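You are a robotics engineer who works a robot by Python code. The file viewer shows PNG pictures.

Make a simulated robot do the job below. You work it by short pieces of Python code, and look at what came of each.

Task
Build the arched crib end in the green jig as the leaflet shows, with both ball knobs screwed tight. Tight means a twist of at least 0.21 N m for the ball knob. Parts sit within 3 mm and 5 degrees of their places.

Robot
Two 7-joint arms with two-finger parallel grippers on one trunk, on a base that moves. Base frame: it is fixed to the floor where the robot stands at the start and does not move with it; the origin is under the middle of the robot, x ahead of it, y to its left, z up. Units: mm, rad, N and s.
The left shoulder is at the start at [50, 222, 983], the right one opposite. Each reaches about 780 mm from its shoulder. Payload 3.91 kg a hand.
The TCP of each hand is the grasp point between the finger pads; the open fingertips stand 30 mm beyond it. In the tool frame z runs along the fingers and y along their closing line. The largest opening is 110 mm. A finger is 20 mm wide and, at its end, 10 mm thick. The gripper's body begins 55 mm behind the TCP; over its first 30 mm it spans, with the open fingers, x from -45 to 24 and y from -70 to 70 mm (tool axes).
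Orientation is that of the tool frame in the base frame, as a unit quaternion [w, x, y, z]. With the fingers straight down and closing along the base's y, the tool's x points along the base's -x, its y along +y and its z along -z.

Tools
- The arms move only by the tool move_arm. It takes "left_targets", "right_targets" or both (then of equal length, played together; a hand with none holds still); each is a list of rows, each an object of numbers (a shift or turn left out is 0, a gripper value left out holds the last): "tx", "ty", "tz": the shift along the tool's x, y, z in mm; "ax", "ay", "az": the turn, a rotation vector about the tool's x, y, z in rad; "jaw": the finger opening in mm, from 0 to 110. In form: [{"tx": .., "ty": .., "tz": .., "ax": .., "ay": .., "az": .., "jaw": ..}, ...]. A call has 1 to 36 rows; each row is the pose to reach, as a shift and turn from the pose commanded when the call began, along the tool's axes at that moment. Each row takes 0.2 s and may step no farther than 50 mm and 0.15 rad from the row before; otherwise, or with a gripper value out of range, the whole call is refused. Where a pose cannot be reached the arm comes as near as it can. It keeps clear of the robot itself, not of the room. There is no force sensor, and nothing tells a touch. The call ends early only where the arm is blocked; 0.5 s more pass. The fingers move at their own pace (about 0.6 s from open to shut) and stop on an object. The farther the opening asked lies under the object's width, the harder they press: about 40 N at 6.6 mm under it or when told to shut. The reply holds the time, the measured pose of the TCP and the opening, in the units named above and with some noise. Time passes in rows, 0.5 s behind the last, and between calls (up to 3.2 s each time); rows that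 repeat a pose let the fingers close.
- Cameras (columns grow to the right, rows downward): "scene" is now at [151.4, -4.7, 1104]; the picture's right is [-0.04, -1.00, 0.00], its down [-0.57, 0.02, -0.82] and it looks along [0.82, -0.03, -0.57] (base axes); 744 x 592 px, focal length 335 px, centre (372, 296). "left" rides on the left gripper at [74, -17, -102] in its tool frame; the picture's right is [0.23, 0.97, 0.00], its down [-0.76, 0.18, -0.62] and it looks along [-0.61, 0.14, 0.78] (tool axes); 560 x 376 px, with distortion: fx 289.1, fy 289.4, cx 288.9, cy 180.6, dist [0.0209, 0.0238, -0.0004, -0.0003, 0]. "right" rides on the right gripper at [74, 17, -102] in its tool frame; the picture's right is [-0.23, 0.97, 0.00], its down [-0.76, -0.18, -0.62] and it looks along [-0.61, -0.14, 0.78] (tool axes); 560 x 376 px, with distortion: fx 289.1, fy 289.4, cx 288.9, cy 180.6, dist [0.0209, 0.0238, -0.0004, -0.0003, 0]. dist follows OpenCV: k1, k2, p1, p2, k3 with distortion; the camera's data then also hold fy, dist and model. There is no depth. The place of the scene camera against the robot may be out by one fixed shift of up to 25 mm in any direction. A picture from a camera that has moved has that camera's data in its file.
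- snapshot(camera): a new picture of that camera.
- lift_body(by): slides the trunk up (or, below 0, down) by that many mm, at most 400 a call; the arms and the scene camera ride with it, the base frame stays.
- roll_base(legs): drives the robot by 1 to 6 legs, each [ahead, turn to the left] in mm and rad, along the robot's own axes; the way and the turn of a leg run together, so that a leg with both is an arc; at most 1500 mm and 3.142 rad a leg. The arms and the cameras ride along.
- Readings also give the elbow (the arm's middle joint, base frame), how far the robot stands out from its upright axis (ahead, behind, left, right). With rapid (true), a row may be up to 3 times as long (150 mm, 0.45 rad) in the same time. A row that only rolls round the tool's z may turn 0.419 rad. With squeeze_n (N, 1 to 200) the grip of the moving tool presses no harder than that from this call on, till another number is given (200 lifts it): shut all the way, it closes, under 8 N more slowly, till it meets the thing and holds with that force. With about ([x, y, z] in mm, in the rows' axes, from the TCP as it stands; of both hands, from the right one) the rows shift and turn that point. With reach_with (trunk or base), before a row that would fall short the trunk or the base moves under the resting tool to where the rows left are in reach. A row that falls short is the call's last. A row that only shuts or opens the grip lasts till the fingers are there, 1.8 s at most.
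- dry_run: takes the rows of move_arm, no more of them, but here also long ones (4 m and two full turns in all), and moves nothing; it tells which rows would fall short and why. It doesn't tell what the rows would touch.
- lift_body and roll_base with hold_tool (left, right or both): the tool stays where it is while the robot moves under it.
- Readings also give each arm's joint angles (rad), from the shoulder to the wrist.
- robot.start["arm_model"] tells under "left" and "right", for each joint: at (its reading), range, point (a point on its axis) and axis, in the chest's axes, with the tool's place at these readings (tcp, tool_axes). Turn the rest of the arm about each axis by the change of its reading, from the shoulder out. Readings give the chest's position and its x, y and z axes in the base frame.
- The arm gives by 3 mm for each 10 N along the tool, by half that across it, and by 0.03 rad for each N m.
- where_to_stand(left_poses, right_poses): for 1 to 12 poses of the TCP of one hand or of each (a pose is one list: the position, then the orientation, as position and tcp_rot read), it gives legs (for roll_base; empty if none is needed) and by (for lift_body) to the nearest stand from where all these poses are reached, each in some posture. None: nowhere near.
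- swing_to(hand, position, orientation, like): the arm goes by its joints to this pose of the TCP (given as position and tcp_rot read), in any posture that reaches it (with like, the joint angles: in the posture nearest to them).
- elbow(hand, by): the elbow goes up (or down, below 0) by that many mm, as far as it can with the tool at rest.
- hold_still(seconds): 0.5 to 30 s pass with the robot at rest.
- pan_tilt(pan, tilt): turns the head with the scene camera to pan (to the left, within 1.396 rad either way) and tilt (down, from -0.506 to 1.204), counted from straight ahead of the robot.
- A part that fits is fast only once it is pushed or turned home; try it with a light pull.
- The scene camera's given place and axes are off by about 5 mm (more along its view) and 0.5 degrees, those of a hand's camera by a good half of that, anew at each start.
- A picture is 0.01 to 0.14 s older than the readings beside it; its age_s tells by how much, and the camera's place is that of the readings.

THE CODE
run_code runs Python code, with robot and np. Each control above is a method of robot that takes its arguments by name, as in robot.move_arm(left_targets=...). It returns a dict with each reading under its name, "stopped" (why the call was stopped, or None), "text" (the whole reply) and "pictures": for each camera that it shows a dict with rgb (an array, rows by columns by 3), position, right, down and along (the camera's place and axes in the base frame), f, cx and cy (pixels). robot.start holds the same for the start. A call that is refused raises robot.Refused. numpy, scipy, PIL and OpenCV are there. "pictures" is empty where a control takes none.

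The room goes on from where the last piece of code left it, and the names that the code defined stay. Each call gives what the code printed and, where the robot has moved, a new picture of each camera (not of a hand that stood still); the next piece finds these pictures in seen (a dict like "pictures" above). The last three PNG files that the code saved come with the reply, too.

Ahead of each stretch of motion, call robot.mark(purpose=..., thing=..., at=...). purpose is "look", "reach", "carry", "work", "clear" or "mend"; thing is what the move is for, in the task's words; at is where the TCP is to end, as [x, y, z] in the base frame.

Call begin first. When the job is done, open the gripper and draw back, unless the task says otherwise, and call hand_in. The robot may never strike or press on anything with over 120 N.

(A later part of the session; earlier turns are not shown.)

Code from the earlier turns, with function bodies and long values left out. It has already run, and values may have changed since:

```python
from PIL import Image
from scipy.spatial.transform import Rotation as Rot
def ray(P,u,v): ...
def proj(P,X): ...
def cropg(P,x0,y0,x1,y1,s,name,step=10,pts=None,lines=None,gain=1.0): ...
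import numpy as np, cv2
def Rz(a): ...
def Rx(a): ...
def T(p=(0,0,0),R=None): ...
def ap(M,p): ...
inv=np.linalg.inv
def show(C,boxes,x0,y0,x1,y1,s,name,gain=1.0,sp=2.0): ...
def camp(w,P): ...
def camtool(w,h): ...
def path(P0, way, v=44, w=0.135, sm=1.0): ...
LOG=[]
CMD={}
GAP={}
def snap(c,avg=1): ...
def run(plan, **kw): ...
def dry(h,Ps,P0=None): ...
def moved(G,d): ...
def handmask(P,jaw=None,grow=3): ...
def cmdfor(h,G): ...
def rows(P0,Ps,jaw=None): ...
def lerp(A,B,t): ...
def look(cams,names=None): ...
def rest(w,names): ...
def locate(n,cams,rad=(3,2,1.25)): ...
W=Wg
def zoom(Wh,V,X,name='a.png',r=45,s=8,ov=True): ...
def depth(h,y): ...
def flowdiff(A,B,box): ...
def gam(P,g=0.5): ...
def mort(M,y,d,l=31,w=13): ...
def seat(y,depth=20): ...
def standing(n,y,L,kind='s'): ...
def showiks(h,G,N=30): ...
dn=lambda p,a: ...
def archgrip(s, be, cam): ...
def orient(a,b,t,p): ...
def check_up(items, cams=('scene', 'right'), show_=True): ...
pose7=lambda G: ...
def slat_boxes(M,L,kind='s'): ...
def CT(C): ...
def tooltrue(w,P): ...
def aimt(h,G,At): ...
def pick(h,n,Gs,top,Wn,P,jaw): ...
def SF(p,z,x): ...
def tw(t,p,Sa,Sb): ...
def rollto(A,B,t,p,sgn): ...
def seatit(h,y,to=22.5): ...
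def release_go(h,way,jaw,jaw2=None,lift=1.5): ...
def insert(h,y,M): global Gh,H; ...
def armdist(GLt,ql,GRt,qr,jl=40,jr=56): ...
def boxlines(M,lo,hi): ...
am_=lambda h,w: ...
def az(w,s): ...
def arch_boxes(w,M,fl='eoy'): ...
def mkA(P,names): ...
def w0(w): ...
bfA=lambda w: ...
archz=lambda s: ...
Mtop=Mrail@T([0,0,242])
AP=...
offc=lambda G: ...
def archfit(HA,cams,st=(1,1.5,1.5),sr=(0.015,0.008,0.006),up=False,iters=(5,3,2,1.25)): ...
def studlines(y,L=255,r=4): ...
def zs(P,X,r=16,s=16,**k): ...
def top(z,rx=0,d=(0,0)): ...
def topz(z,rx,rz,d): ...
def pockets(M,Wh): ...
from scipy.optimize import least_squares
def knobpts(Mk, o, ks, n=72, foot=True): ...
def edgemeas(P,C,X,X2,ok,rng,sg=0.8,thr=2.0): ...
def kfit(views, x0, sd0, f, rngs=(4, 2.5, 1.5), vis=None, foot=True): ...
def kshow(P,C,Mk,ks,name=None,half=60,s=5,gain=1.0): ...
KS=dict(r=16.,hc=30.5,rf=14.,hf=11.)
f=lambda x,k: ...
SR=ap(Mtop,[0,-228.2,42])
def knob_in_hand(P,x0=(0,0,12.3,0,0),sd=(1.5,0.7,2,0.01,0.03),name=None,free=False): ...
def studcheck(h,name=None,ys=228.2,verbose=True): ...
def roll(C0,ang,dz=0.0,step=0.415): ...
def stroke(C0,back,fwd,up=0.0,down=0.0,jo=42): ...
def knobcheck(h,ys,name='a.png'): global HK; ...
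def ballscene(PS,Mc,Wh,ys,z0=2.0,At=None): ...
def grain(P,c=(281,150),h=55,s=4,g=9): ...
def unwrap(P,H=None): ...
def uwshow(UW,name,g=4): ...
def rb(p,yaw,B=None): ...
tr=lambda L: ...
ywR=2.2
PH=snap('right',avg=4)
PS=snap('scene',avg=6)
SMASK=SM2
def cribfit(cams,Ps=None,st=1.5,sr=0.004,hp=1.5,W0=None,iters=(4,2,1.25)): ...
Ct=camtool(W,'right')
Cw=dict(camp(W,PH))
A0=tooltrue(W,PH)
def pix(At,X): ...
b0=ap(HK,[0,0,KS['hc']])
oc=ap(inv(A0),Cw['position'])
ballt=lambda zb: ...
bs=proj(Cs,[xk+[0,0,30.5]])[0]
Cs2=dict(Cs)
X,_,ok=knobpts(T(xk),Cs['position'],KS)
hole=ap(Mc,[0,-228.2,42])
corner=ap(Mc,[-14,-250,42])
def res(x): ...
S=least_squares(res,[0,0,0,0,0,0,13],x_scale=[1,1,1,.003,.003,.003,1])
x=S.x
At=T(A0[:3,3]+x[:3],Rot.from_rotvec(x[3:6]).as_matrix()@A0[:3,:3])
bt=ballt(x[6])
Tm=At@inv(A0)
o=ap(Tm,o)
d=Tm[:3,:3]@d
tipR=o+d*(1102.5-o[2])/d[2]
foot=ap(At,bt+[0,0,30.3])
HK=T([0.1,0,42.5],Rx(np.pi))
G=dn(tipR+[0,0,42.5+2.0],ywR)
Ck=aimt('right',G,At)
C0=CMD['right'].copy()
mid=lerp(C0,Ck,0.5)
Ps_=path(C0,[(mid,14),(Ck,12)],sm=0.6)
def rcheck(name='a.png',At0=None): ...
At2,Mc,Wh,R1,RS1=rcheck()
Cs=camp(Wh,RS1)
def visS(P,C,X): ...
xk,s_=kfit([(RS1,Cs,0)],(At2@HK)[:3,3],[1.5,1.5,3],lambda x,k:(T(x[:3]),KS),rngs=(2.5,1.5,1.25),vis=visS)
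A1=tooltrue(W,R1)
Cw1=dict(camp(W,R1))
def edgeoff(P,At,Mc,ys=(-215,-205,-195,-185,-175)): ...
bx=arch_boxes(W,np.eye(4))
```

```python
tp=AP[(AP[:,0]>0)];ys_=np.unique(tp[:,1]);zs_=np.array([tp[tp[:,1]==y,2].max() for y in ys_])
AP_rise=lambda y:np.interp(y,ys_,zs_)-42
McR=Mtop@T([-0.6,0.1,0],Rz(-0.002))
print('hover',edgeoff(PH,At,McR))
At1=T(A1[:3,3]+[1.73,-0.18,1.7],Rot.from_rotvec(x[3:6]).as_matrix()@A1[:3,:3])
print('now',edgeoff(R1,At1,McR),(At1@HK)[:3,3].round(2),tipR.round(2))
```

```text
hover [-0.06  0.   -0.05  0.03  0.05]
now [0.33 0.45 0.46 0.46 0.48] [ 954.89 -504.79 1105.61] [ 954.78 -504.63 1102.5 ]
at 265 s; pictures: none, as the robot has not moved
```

```python
C0=CMD['right'].copy()
Ps_=[moved(C0,[0.2,0,-dz]) for dz in(3,6,9.5,13)]
r=run({'right':(Ps_,0)})
OFFR=np.array([1.5,-0.18,1.5])
def rstate(name='a.png',z0=None):
    P=snap('right',avg=2);handmask(P);PS=snap('scene',avg=4);PS['mask']=SMASK
    Mc,Wh,V=cribfit(None,[PS])
    A=tooltrue(W,P);At=T(A[:3,3]+OFFR,A[:3,:3])
    Cs=dict(camp(Wh,PS));Cs['rgb']=PS['rgb']
    k0=(At@HK)[:3,3].copy();k0[:2]=[954.8,-504.7]
    if z0 is not None: k0[2]=SR[2]+z0
    def visS(P_,C,X):
        o=C['position'];ok=np.ones(len(X),bool)
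        for t in np.linspace(-0.06,0.06,33):
            Y=ap(inv(At),X+(X-o)*t);ok&=~((np.abs(Y[:,0])<13)&(np.abs(Y[:,1])>GAP['right']/2-2.5)&(np.abs(Y[:,1])<GAP['right']/2+18)&(Y[:,2]<33))
        return ok
    xk,s_=kfit([(PS,Cs,0)],k0,[0.4,0.4,3],lambda x,k:(T(x[:3]),KS),rngs=(2.5,1.5,1.25),vis=visS)
    print('foot over arch: by arm',round((At@HK)[2,3]-SR[2],2),'by scene',round(xk[2]-ap(Mc,[0,-228.2,42])[2],2),'+-',s_[2].round(2),'xy',xk[:2].round(1))
    X,_,ok=knobpts(T(xk),Cs['position'],KS);q=proj(Cs,[ap(Mc,[0,-228.2,60])])[0].astype(int)
    cropg(Cs,q[0]-30,q[1]-36,q[0]+30,q[1]+24,12,'/tmp/u1.bmp',pts=X[ok][::4]);cropg(P,210,40,390,220,4,'/tmp/u2.bmp')
    Image.fromarray(np.hstack([np.array(Image.open('/tmp/u1.bmp')),np.array(Image.open('/tmp/u2.bmp'))])).save(name)
    knob_in_hand(P,x0=(-1.4,-0.2,14.5,0,0))
    return P,PS
R2,RS2=rstate()
```

```text
MSG ["right joints allow a turn about the tool's z of: [5.236, -0.698]"]
right t 266.3 act [ 952.6 -505.  1135.4] read [952.9, -505.4, 1137.9] act-cmd [ 2.5 -0.2  3.3] [ 0.001 -0.006  0.001] gap 29.7 q [ 0.864  1.801 -0.744  1.189 -1.48   1.744 -2.302] elbow [672.7, -461.9, 1274.7] chest z 1226.9
Sn406 737 mad 0.17; 
hx=-0.4(0.7)  hy=-0.0(0.5)  hz=-0.0(0.3)  hrx=0.0001(0.0009)  hry=-0.0021(0.0047)  hrz=-0.0006(0.0022)
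 pts [(48, 0.24)]
foot over arch: by arm 4.52 by scene 5.0 +- 0.25 xy [ 954.7 -504.8]
 pts [(59, 0.21)]
 ball in tool [-1.25 -0.3  14.29] tilt [ 0.016 -0.008] rf 14.0 sd [0.221 0.107 0.326 0.008 0.005 0.01 ] foot [-1.48 -0.78 44.79]
at 266 s; pictures: scene, right, a.png
```

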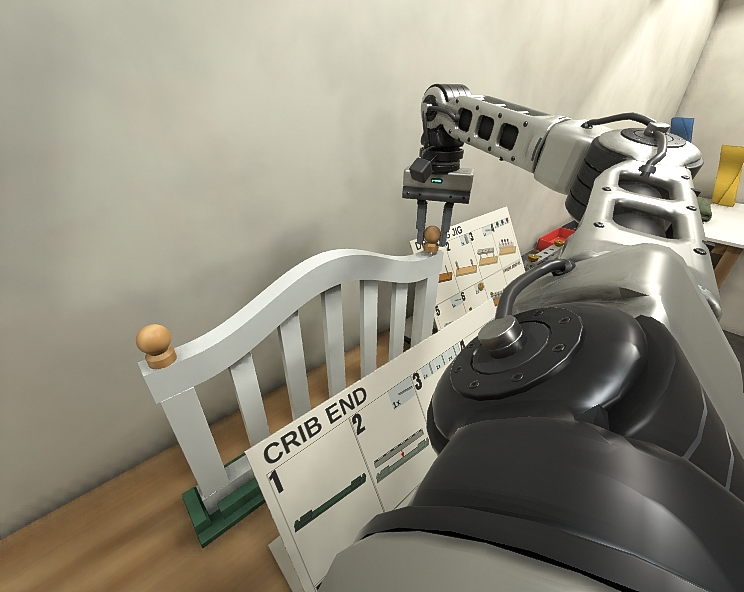

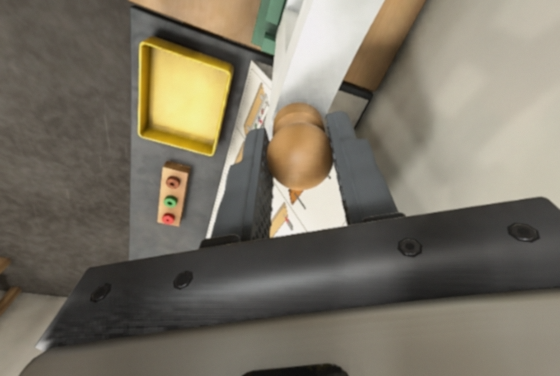

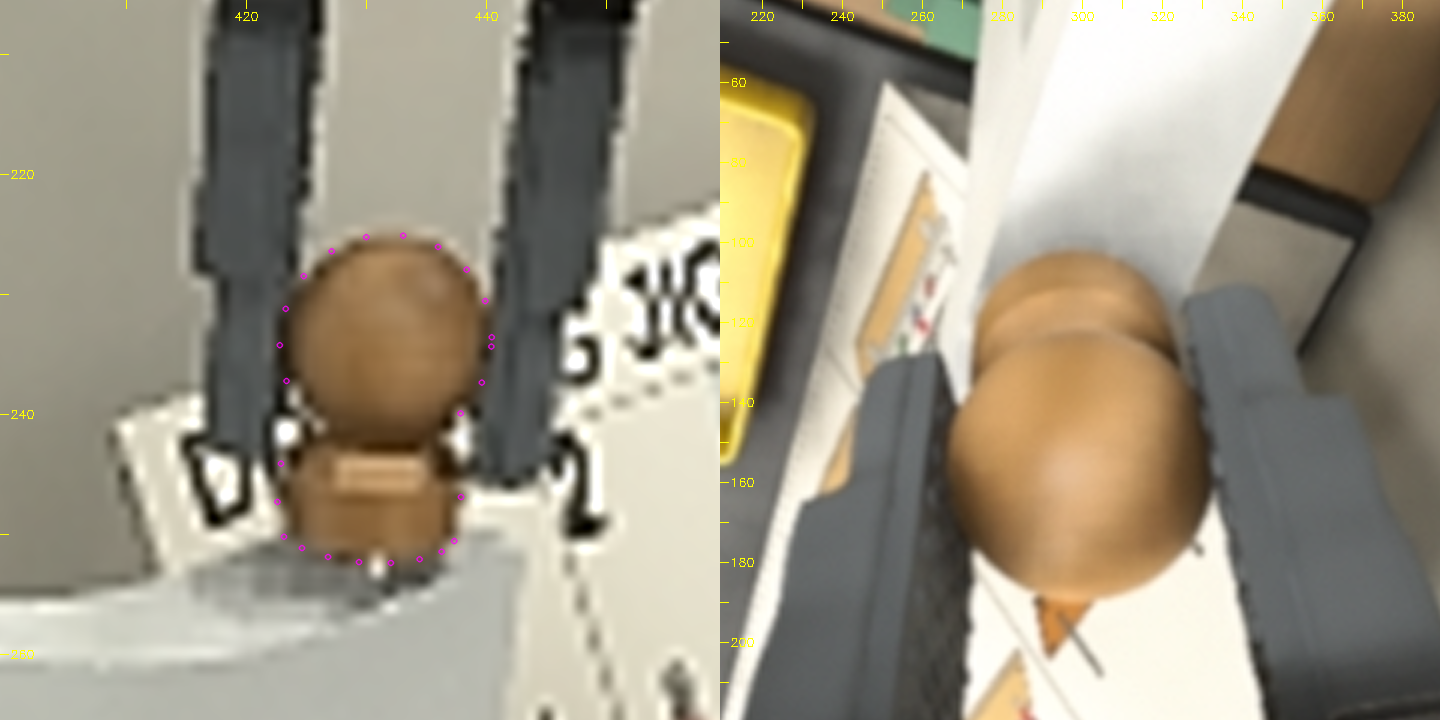

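```python
C0=CMD['right'].copy()
Ps_=roll(C0,4.98,0.0)
d=dry('right',Ps_);print(d);assert 'every row' in str(d)
robot.mark(purpose='work',thing='ball knob',at=(SR+[0,0,42]).round().tolist())
r=run({'right':(Ps_,0)},squeeze_n=25)
R3,RS3=rstate(z0=4)
```

```text
every row is in reach
MSG ["right joints allow a turn about the tool's z of: [0.349, -5.585]"]
right t 269.4 act [ 952.5 -506.  1136.2] read [954.2, -505.3, 1135.9] act-cmd [ 2.4 -1.2  4.1] [-0.004 -0.001 -0.001] gap 29.8 q [ 0.696  1.845 -0.665  1.185 -1.398  1.695  2.672] elbow [672.5, -454.0, 1285.9] chest z 1223.3
Sn410 731 mad 0.16; 
hx=-0.5(0.7)  hy=0.0(0.5)  hz=-0.0(0.3)  hrx=0.0001(0.0009)  hry=-0.0029(0.0046)  hrz=-0.0007(0.0022)
 pts [(37, 0.25)]
foot over arch: by arm 5.39 by scene 4.4 +- 0.29 xy [ 954.7 -504.8]
 pts [(60, 0.12)]
 ball in tool [-1.3  -0.23 14.39] tilt [ 0.012 -0.016] rf 14.0 sd [0.207 0.096 0.295 0.008 0.005 0.01 ] foot [-1.78 -0.6  44.88]
at 269 s; pictures: scene, right, a.png
```

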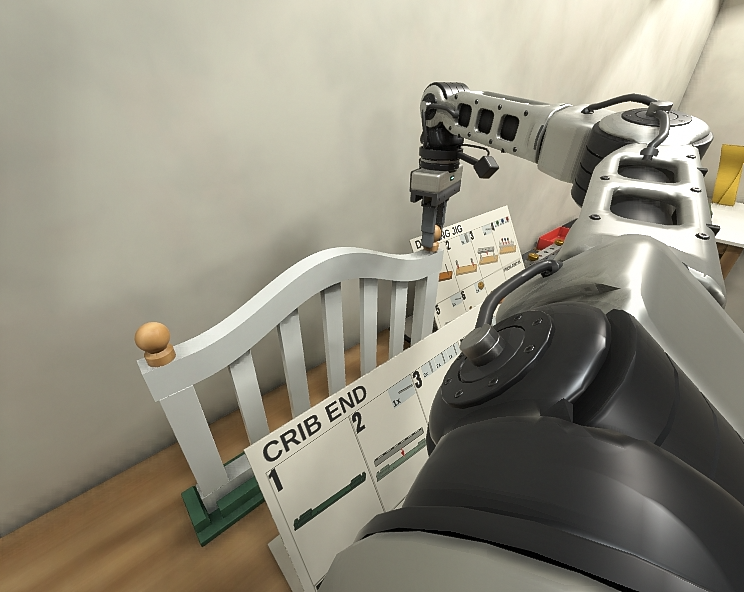

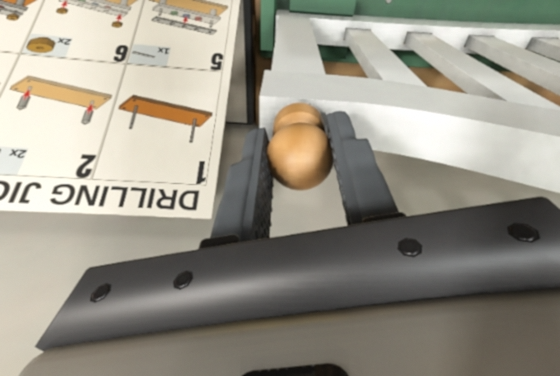

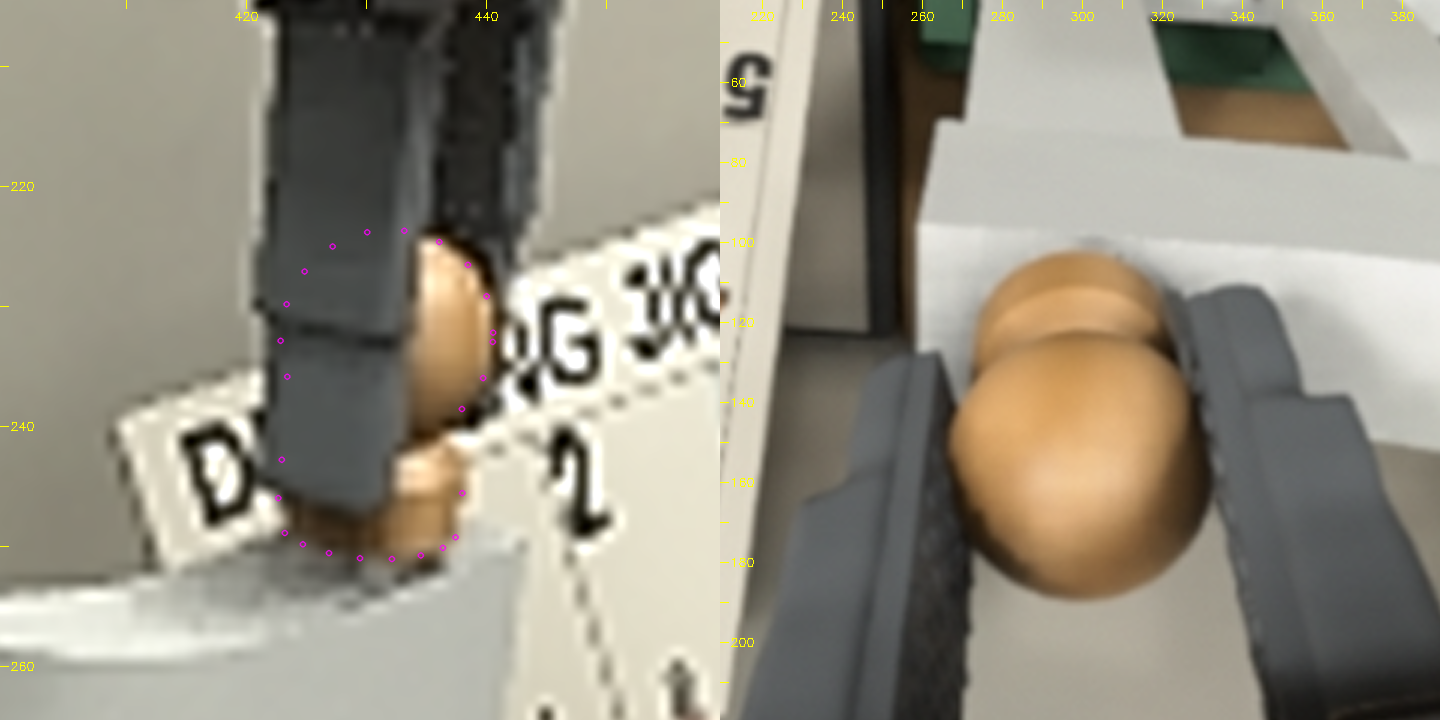

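```python
def rknob(P=None,PS=None,name='a.png'):
    if P is None:
        P=snap('right',avg=2);handmask(P);PS=snap('scene',avg=2);PS['mask']=SMASK
    Mc,Wh,V=cribfit(None,[P,PS],hp=2.5,iters=(7,4,2,1.25))
    At=tooltrue(Wh,P);H=knob_in_hand(P,x0=(-1.4,-0.2,14.5,0,0))
    # ball's ray meets the stud axis (depth from the apparent size is biased in this camera)
    C=camp(Wh,P);o=C['position'];b=ap(At@H,[0,0,KS['hc']]);ol=ap(inv(Mc),o);bl=ap(inv(Mc),b)
    zb=(ap(inv(At),b)[2]-2.3);oc=ap(inv(At),o);bt=oc+(ap(inv(At),b)-oc)*(zb-oc[2])/(ap(inv(At),b)[2]-oc[2])
    print('tool',At[:3,3].round(1),'yaw',round(np.arctan2(At[1,0],At[0,0]),4),'cmd',round(np.arctan2(CMD['right'][1,0],CMD['right'][0,0]),4),'ball rel. seat',(ap(inv(Mc)@At,bt)-[0,-228.2,42+30.3]).round(2))
    show(C,V[0][1](Wh),210,20,390,200,4,name)
    return At,Mc,Wh,P,PS
o3=rknob(R3,RS3,'b.png')
C0=CMD['right'].copy()
Ps_,J=stroke(C0,5.3,5.3,up=1.8,down=1.6)
d=dry('right',Ps_);print(d);assert 'every row' in str(d)
robot.mark(purpose='work',thing='ball knob',at=(SR+[0,0,45]).round().tolist())
r=run({'right':(Ps_,J)},squeeze_n=25)
o4=rknob()
```

```text
Rn409 543 mad 0.23; Sn410 730 mad 0.17; 
hx=-0.4(0.3)  hy=-0.6(0.4)  hz=-0.0(0.3)  hrx=-0.0005(0.0009)  hry=-0.0011(0.0025)  hrz=-0.0035(0.0013)
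 pts [(60, 0.12)]
 ball in tool [-1.3  -0.23 14.39] tilt [ 0.012 -0.016] rf 14.0 sd [0.207 0.096 0.295 0.008 0.005 0.01 ] foot [-1.78 -0.6  44.88]
tool [ 953.9 -505.7 1137.4] yaw -2.775 cmd -2.7753 ball rel. seat [-0.65  0.16  5.12]
right hand would fall short: row 16, 17, 18, 19, 20, 21, 22, 23, 24, 26, 27, 28 (row 16: joint 2, 7 at its end (1 is at the shoulder); short by 1.0 mm and 0.105 rad; another posture of the arm reaches the last pose; with reach_with the robot looks for a place from which the rows are in reach)
Traceback (most recent call last):
  File "code157", line 15, in <module>
    d=dry('right',Ps_);print(d);assert 'every row' in str(d)
                                       ^^^^^^^^^^^^^^^^^^^^^
AssertionError
at 269 s; pictures: scene, b.png
```

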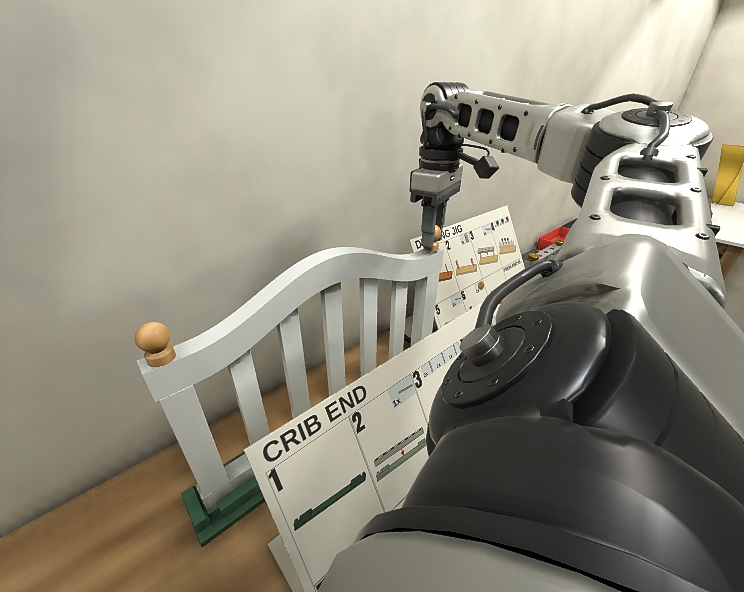

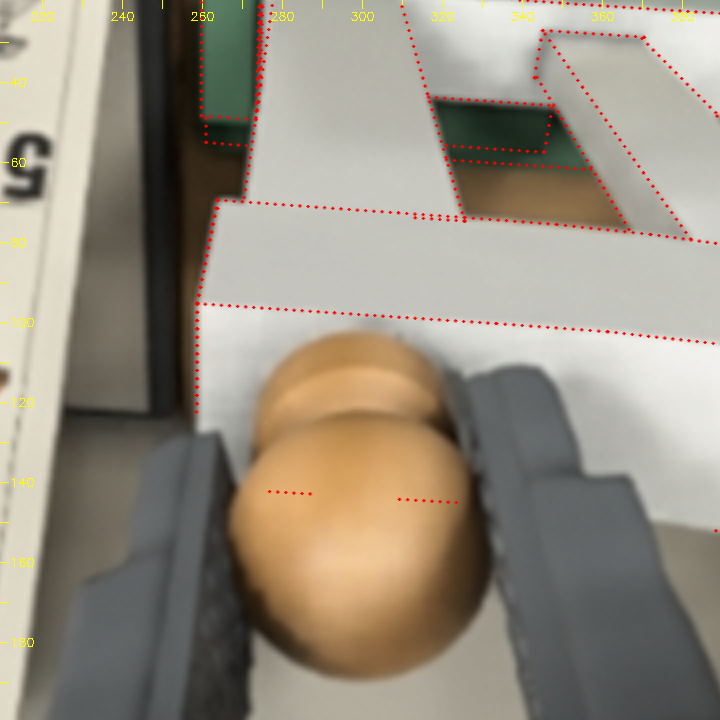

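```python
def stroke(C0,back,fwd,up=0.0,down=0.0,jo=42,pre=0.0):
    A=roll(C0,-back,-up);B=roll(A[-1],fwd,down)
    B=[b@T([0,0,pre*min(1,(i+1)/2)]) for i,b in enumerate(B)]
    return [C0]+A+[A[-1]]+B,[jo]*(1+len(A))+[0]*(1+len(B))
for bk in(5.3,5.15,4.98):
    Ps_,J=stroke(C0,bk,bk,up=2.8,down=1.0,pre=2.0)
    print(bk,len(Ps_),dry('right',Ps_[:15]),'|',dry('right',Ps_))
print([(round(r_['az'],2)) for r_ in rows(C0,Ps_,J)])
```

```text
5.3 28 every row is in reach | right hand would fall short: row 16, 17, 18, 19, 20, 21, 22, 23, 24, 26, 27, 28 (row 16: joint 2, 7 at its end (1 is at the shoulder); short by 1.0 mm and 0.105 rad; another posture of the arm reaches the last pose; with reach_with the robot looks for a place from which the rows are in reach)
5.15 28 every row is in reach | every row is in reach
4.98 26 every row is in reach | every row is in reach
[0.0, -0.41, -0.83, -1.25, -1.66, -2.08, -2.49, -2.9, -3.32, -3.73, -4.15, -4.57, -4.98, -4.98, -4.57, -4.15, -3.73, -3.32, -2.9, -2.49, -2.08, -1.66, -1.25, -0.83, -0.41, 0.0]
at 269 s; pictures: scene
```

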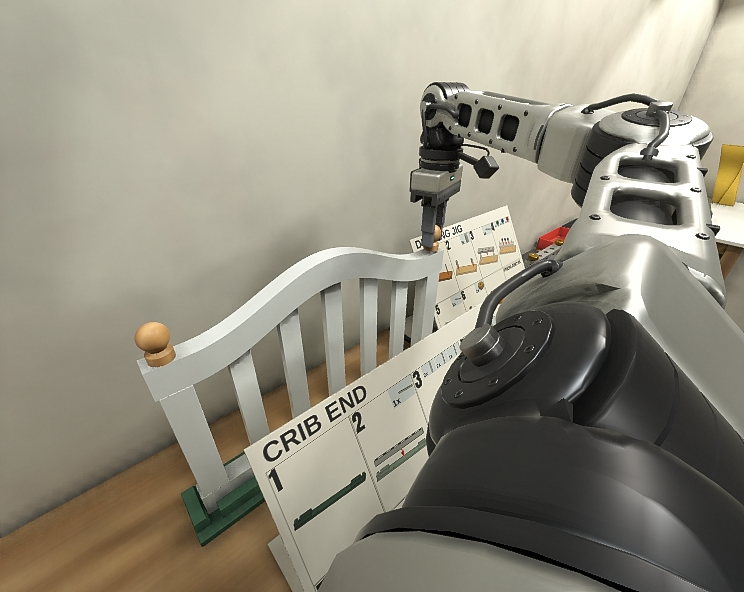

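```python
Ps_,J=stroke(C0,4.98,4.98,up=2.8,down=1.0,pre=2.0)
robot.mark(purpose='work',thing='ball knob',at=(SR+[0,0,46]).round().tolist())
r=run({'right':(Ps_,J)},squeeze_n=25)
o4=rknob()
```

```text
MSG ["right joints allow a turn about the tool's z of: [0.349, -5.585]"]
right t 276.1 act [ 953.5 -505.  1133.9] read [952.6, -505.2, 1134.9] act-cmd [ 3.4 -0.2  2. ] [ 0.001 -0.001 -0.006] gap 29.8 q [ 0.714  1.84  -0.684  1.187 -1.398  1.689  2.677] elbow [672.5, -454.0, 1285.9] chest z 1226.0
Rn413 545 mad 0.22; Sn414 725 mad 0.18; 
hx=-0.2(0.3)  hy=-0.4(0.4)  hz=-0.1(0.3)  hrx=-0.0003(0.0009)  hry=-0.0025(0.0025)  hrz=-0.0027(0.0014)
 pts [(61, 0.19)]
 ball in tool [-0.54 -0.18 13.82] tilt [-0.009 -0.015] rf 14.0 sd [0.194 0.095 0.286 0.008 0.005 0.01 ] foot [-0.99  0.11 44.32]
tool [ 954.3 -505.5 1135.5] yaw -2.7804 cmd -2.7753 ball rel. seat [-1.24  0.04  3.92]
at 276 s; pictures: scene, a.png
```

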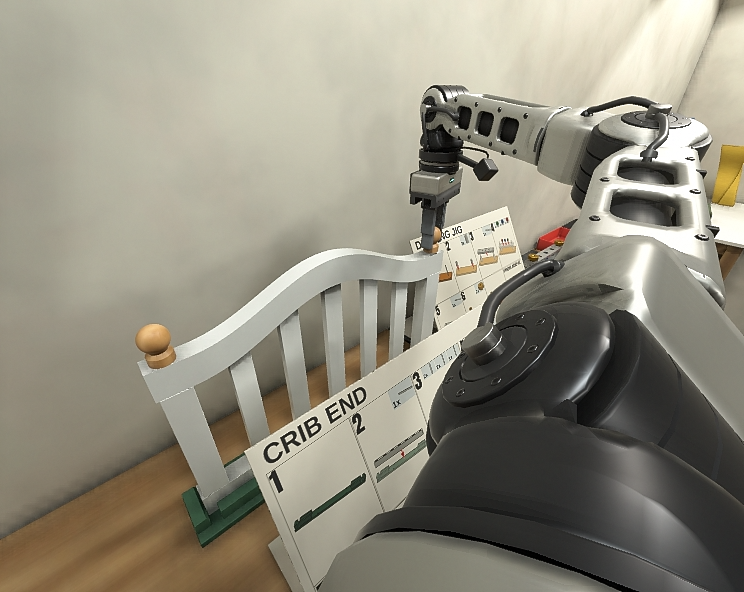

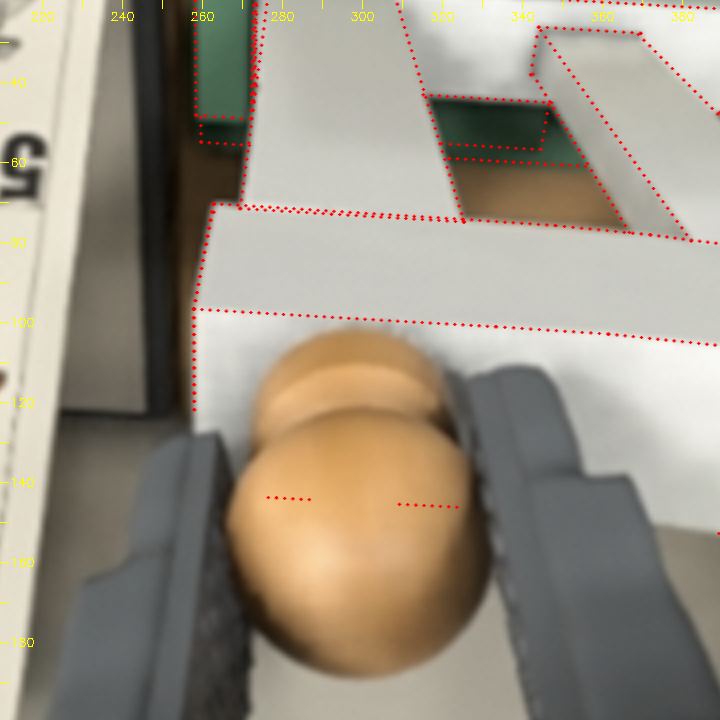

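```python
OUT=[o3,o4]
for i in range(2):
    C0=CMD['right'].copy()
    Ps_,J=stroke(C0,4.98,4.98,up=0.8,down=1.0,pre=0.6)
    robot.mark(purpose='work',thing='ball knob',at=(SR+[0,0,45-i]).round().tolist())
    ok=run({'right':(Ps_,J)},squeeze_n=25)
    OUT.append(rknob())
    At,Mc,Wh,P,PS=OUT[-1]
    if LOG[-1]['r']['stopped'] or abs(At[0,3]-954.3)>2 or abs(At[1,3]+505.3)>2: break
```

```text
MSG ["right joints allow a turn about the tool's z of: [0.349, -5.585]"]
right t 283.0 act [ 953.3 -506.2 1131.5] read [954.2, -505.1, 1133.1] act-cmd [ 3.1 -1.4  0.4] [-0.001  0.001 -0.   ] gap 29.8 q [ 0.695  1.845 -0.681  1.187 -1.388  1.679  2.67 ] elbow [672.2, -458.2, 1290.7] chest z 1225.8
Rn417 550 mad 0.21; Sn418 732 mad 0.19; 
hx=-0.0(0.3)  hy=-0.4(0.4)  hz=-0.0(0.3)  hrx=-0.0004(0.0009)  hry=-0.0013(0.0025)  hrz=-0.0021(0.0013)
 pts [(60, 0.17)]
 ball in tool [-0.65 -0.2  12.93] tilt [ 0.009 -0.016] rf 14.0 sd [0.21  0.096 0.294 0.008 0.005 0.01 ] foot [-1.13 -0.48 43.42]
tool [ 954.5 -505.7 1133.9] yaw -2.7756 cmd -2.7753 ball rel. seat [-1.34 -0.21  3.11]
MSG ["right joints allow a turn about the tool's z of: [0.349, -5.585]"]
right t 289.8 act [ 954.6 -506.6 1131.4] read [954.5, -505.4, 1133.2] act-cmd [ 4.4 -1.8  1.1] [ 0.001 -0.001  0.003] gap 29.8 q [ 0.691  1.847 -0.677  1.185 -1.384  1.679  2.665] elbow [673.3, -456.3, 1289.4] chest z 1224.8
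Rn421 556 mad 0.24; Sn422 730 mad 0.19; 
hx=-0.1(0.3)  hy=-0.4(0.4)  hz=-0.1(0.3)  hrx=-0.0005(0.0009)  hry=-0.0020(0.0025)  hrz=-0.0021(0.0013)
 pts [(60, 0.17)]
 ball in tool [-0.43 -0.2  13.03] tilt [-0.012 -0.014] rf 14.0 sd [0.202 0.097 0.288 0.009 0.005 0.01 ] foot [-0.85  0.15 43.52]
tool [ 954.6 -506.1 1132.9] yaw -2.7717 cmd -2.7753 ball rel. seat [-1.35 -0.66  2.  ]
at 290 s; pictures: scene, a.png
```

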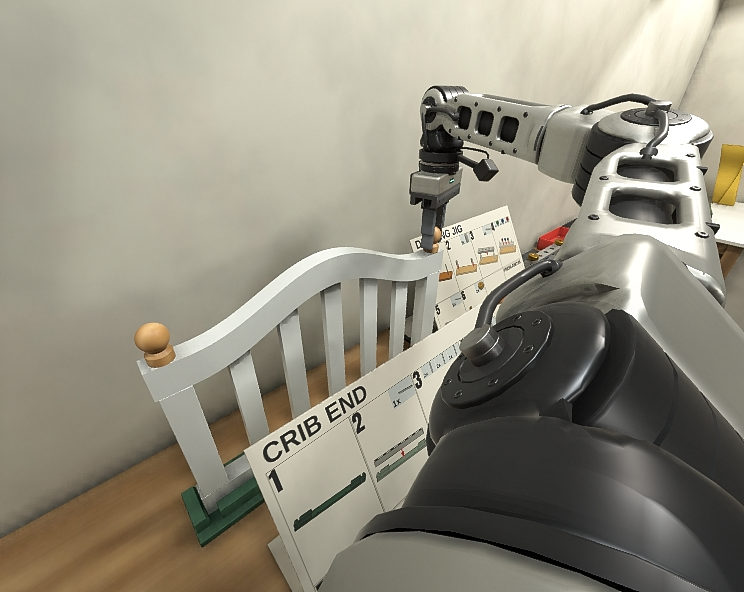

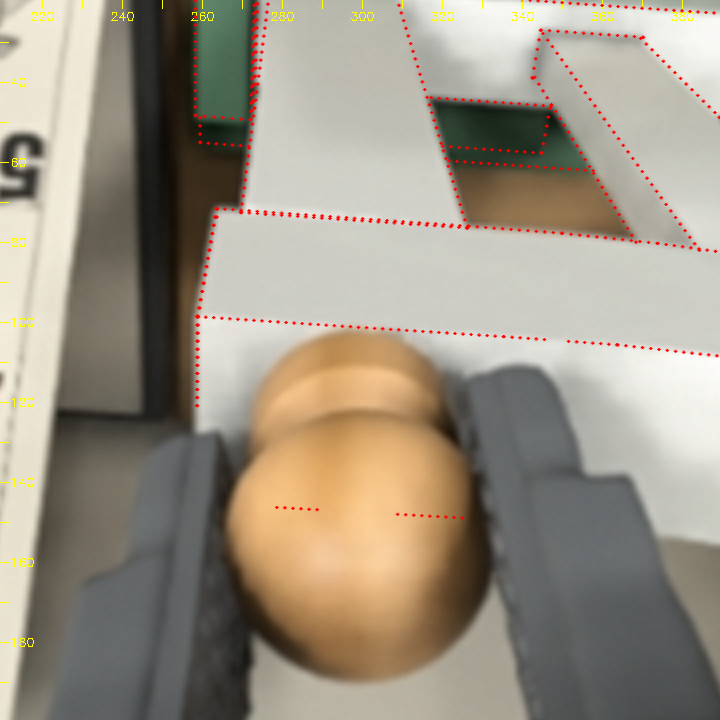

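```python
C0=CMD['right'].copy()
Ps_,J=stroke(C0,4.98,4.98,up=0.8,down=1.0,pre=0.4)
robot.mark(purpose='work',thing='ball knob',at=(SR+[0,0,42]).round().tolist())
ok=run({'right':(Ps_,J)},squeeze_n=25)
OUT.append(rknob())
def unwrapR(P):
    sv=KS['r'];H=knob_in_hand(P,x0=(-0.8,-0.2,13.5,0,0));return unwrap(P,H)
UR=[unwrapR(o[3]) for o in OUT];uwshow(UR,'b.png')
```

```text
MSG ["right joints allow a turn about the tool's z of: [0.349, -5.585]"]
right t 296.9 act [ 954.  -504.7 1130.9] read [954.1, -505.0, 1131.0] act-cmd [3.9 0.1 1.2] [-0.003  0.003 -0.001] gap 29.5 q [ 0.707  1.84  -0.688  1.189 -1.396  1.682  2.672] elbow [672.6, -455.3, 1288.1] chest z 1226.4
Rn425 553 mad 0.24; Sn426 739 mad 0.19; 
hx=0.1(0.3)  hy=-0.4(0.4)  hz=-0.0(0.3)  hrx=-0.0004(0.0009)  hry=-0.0012(0.0025)  hrz=-0.0012(0.0013)
 pts [(60, 0.13)]
 ball in tool [-0.73 -0.22 13.36] tilt [-0.016 -0.022] rf 14.0 sd [0.201 0.097 0.287 0.008 0.005 0.01 ] foot [-1.4   0.28 43.85]
tool [ 954.9 -505.5 1132.4] yaw -2.7743 cmd -2.7753 ball rel. seat [-1.31 -0.09  1.11]
 pts [(59, 0.11)]
 ball in tool [-1.24 -0.24 14.3 ] tilt [ 0.014 -0.017] rf 14.0 sd [0.211 0.098 0.298 0.008 0.005 0.01 ] foot [-1.76 -0.67 44.8 ]
 pts [(61, 0.18)]
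 ball in tool [-0.51 -0.17 13.78] tilt [-0.009 -0.015] rf 14.0 sd [0.194 0.095 0.285 0.008 0.005 0.01 ] foot [-0.97  0.09 44.27]
 pts [(60, 0.19)]
 ball in tool [-0.62 -0.2  12.89] tilt [ 0.01  -0.017] rf 14.0 sd [0.208 0.096 0.293 0.008 0.005 0.01 ] foot [-1.13 -0.51 43.39]
 pts [(61, 0.15)]
 ball in tool [-0.36 -0.18 12.94] tilt [-0.012 -0.017] rf 14.0 sd [0.199 0.096 0.286 0.008 0.005 0.01 ] foot [-0.89  0.18 43.44]
 pts [(61, 0.12)]
 ball in tool [-0.67 -0.2  13.29] tilt [-0.014 -0.023] rf 14.0 sd [0.196 0.096 0.283 0.008 0.005 0.01 ] foot [-1.37  0.21 43.78]
at 297 s; pictures: scene, a.png, b.png
```

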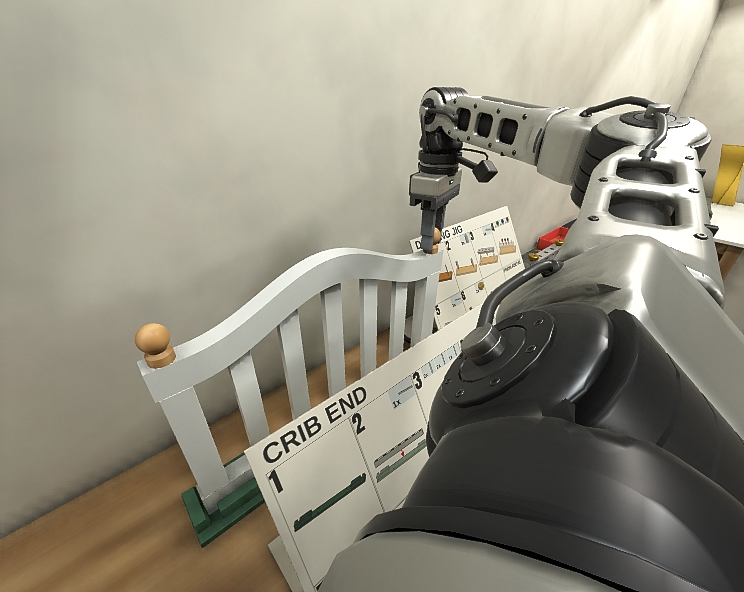

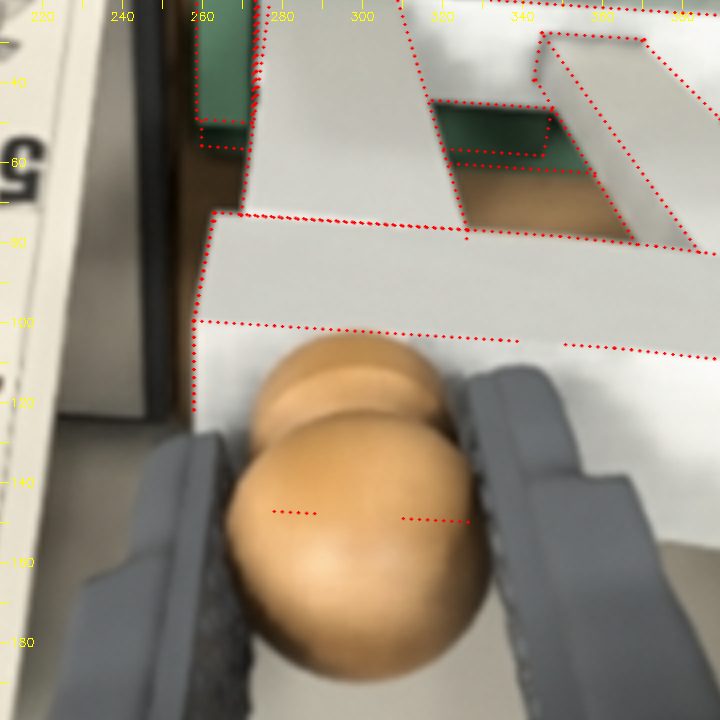

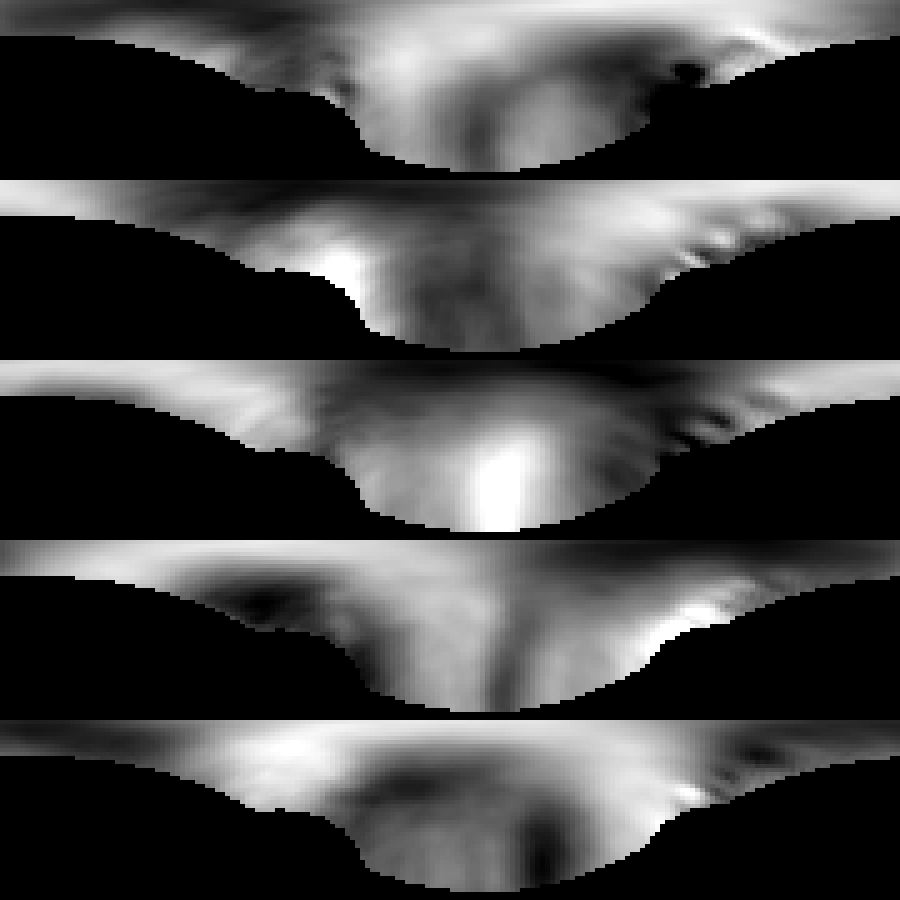

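```python
C0=CMD['right'].copy()
Ps_,J=stroke(C0,4.98,4.98,up=0.6,down=0.7,pre=0.3)
robot.mark(purpose='work',thing='ball knob',at=(SR+[0,0,42]).round().tolist())
ok=run({'right':(Ps_,J)},squeeze_n=30)
OUT.append(rknob())
UR.append(unwrapR(OUT[-1][3]));uwshow(UR,'b.png')
def turnest(UR,phis,j):
    # shading + albedo model from the pictures with known turns, then scan the turn of picture j
    import scipy.sparse as sp,scipy.sparse.linalg as spl
    best=[]
    for ph in range(0,360,4):
        pl=dict(phis);pl[j]=ph;tot=0;n=0
        for row in range(8,36,3):
            R_=[];C_=[];b=[];k=0;ids=list(pl)
            for t,i in enumerate(ids):
                u,ok=UR[i];v=u[row-1:row+2].mean((0,2));
                for a in np.where(ok[row-1]&ok[row+1])[0][::2]:
                    R_+=[k,k,k];C_+=[a//2,90+int(round((a*2-pl[i])/4))%90,180+t];b.append(v[a]);k+=1
            A=sp.coo_matrix((np.ones(len(R_)),(R_,C_)),shape=(k,180+len(ids))).toarray()
            D=np.zeros((180,A.shape[1]))
            for a in range(90):
                for o in(0,90): D[o+a,o+a]=1;D[o+a,o+(a+1)%90]=-1
            AA=np.vstack([A,0.4*D]);bb=np.r_[b,np.zeros(180)]
            xs=np.linalg.solve(AA.T@AA+1e-6*np.eye(AA.shape[1]),AA.T@bb);tot+=((AA@xs-bb)**2).sum();n+=k
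        best.append((np.sqrt(tot/n),ph))
    best.sort();return [(round(a,4),b) for a,b in best[:4]],round(float(np.median([a for a,b in best])),4)
st=360-np.degrees(4.98)
print('check 4:',turnest(UR,{i:i*st for i in range(4)},4),'expected',round(4*st))
print('last:',turnest(UR,{i:i*st for i in range(5)},5),'if fully turned',round(5*st%360))
```

```text
MSG ["right joints allow a turn about the tool's z of: [0.349, -5.585]"]
right t 303.9 act [ 953.9 -506.1 1129.8] read [954.7, -506.6, 1131.8] act-cmd [ 3.8 -1.3  0.5] [-0.004 -0.001  0.008] gap 30.0 q [ 0.712  1.845 -0.705  1.197 -1.391  1.669  2.665] elbow [670.6, -458.4, 1288.4] chest z 1228.4
Rn429 545 mad 0.24; Sn430 743 mad 0.18; 
hx=0.5(0.3)  hy=-0.2(0.4)  hz=-0.0(0.3)  hrx=-0.0003(0.0009)  hry=0.0009(0.0025)  hrz=-0.0017(0.0013)
 pts [(60, 0.13)]
 ball in tool [-1.85 -0.21 12.67] tilt [ 0.008 -0.015] rf 14.0 sd [0.205 0.095 0.287 0.008 0.005 0.01 ] foot [-2.32 -0.43 43.17]
tool [ 954.2 -506.  1131.4] yaw -2.7653 cmd -2.7753 ball rel. seat [-1.34 -0.31  0.88]
 pts [(60, 0.13)]
 ball in tool [-1.82 -0.2  12.63] tilt [ 0.008 -0.016] rf 14.0 sd [0.205 0.095 0.286 0.008 0.005 0.01 ] foot [-2.3  -0.46 43.12]
check 4: ([(np.float64(0.0203), 300), (np.float64(0.0206), 296), (np.float64(0.0209), 304), (np.float64(0.0219), 308)], 0.0302) expected 299
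last: ([(np.float64(0.0264), 256), (np.float64(0.0267), 260), (np.float64(0.0267), 252), (np.float64(0.0275), 248)], 0.0383) if fully turned 13
at 304 s; pictures: scene, a.png, b.png
```

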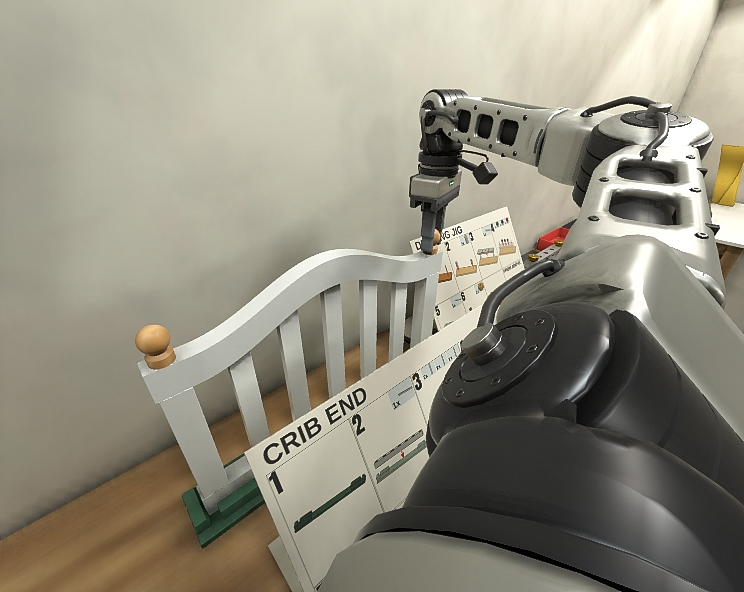

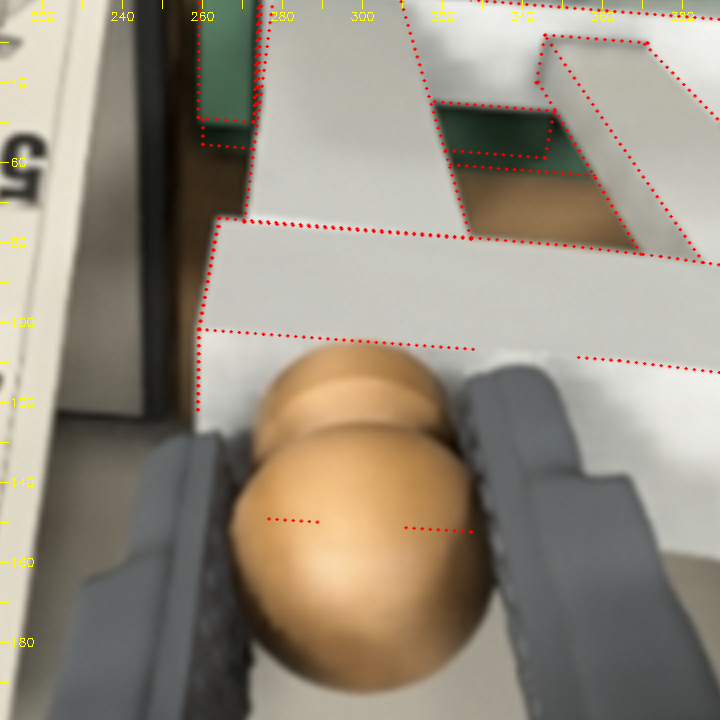

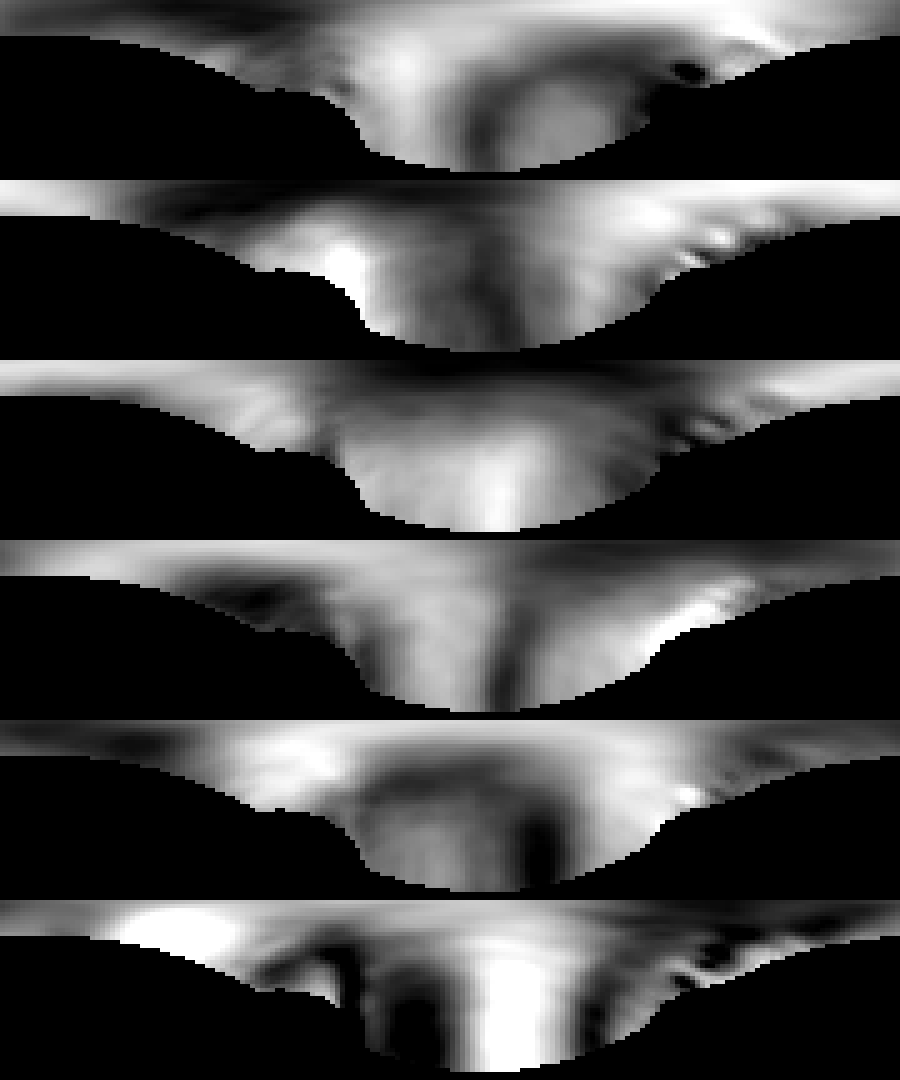

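```python
yR=np.arctan2(OUT[-1][0][1,0],OUT[-1][0][0,0])
CR=CMD['right'].copy()
Rrest=dn([835,-520,1165],np.arctan2(CR[1,0],CR[0,0]))
robot.mark(purpose='clear',thing='ball knob',at=Rrest[:3,3].round().tolist())
ok=run({'right':([CR],52)},squeeze_n=200)
o=rknob();y2=np.arctan2(o[0][1,0],o[0][0,0])
print('spring-back',round(yR-y2,4),'rad ->',round((yR-y2)/0.03,2),'N m')
```

```text
MSG ["right joints allow a turn about the tool's z of: [0.349, -5.585]"]
right t 304.5 act [ 954.5 -506.9 1130.7] read [954.7, -506.7, 1131.9] act-cmd [ 4.3 -2.1  1.4] [-0.003  0.    -0.004] gap 51.8 q [ 0.712  1.845 -0.707  1.197 -1.391  1.669  2.676] elbow [670.6, -458.4, 1288.4] chest z 1228.5
Rn433 538 mad 0.23; Sn434 743 mad 0.19; 
hx=0.3(0.3)  hy=-0.4(0.4)  hz=-0.0(0.3)  hrx=-0.0003(0.0009)  hry=0.0001(0.0025)  hrz=-0.0016(0.0013)
 pts [(60, 0.2)]
 ball in tool [-1.41 -0.15 12.66] tilt [ 0.017 -0.021] rf 14.0 sd [0.227 0.107 0.309 0.008 0.005 0.01 ] foot [-2.04 -0.67 43.15]
tool [ 954.2 -506.1 1132. ] yaw -2.7773 cmd -2.7753 ball rel. seat [-1.54 -0.34  1.46]
spring-back 0.012 rad -> 0.4 N m
at 305 s; pictures: scene, right, a.png
```

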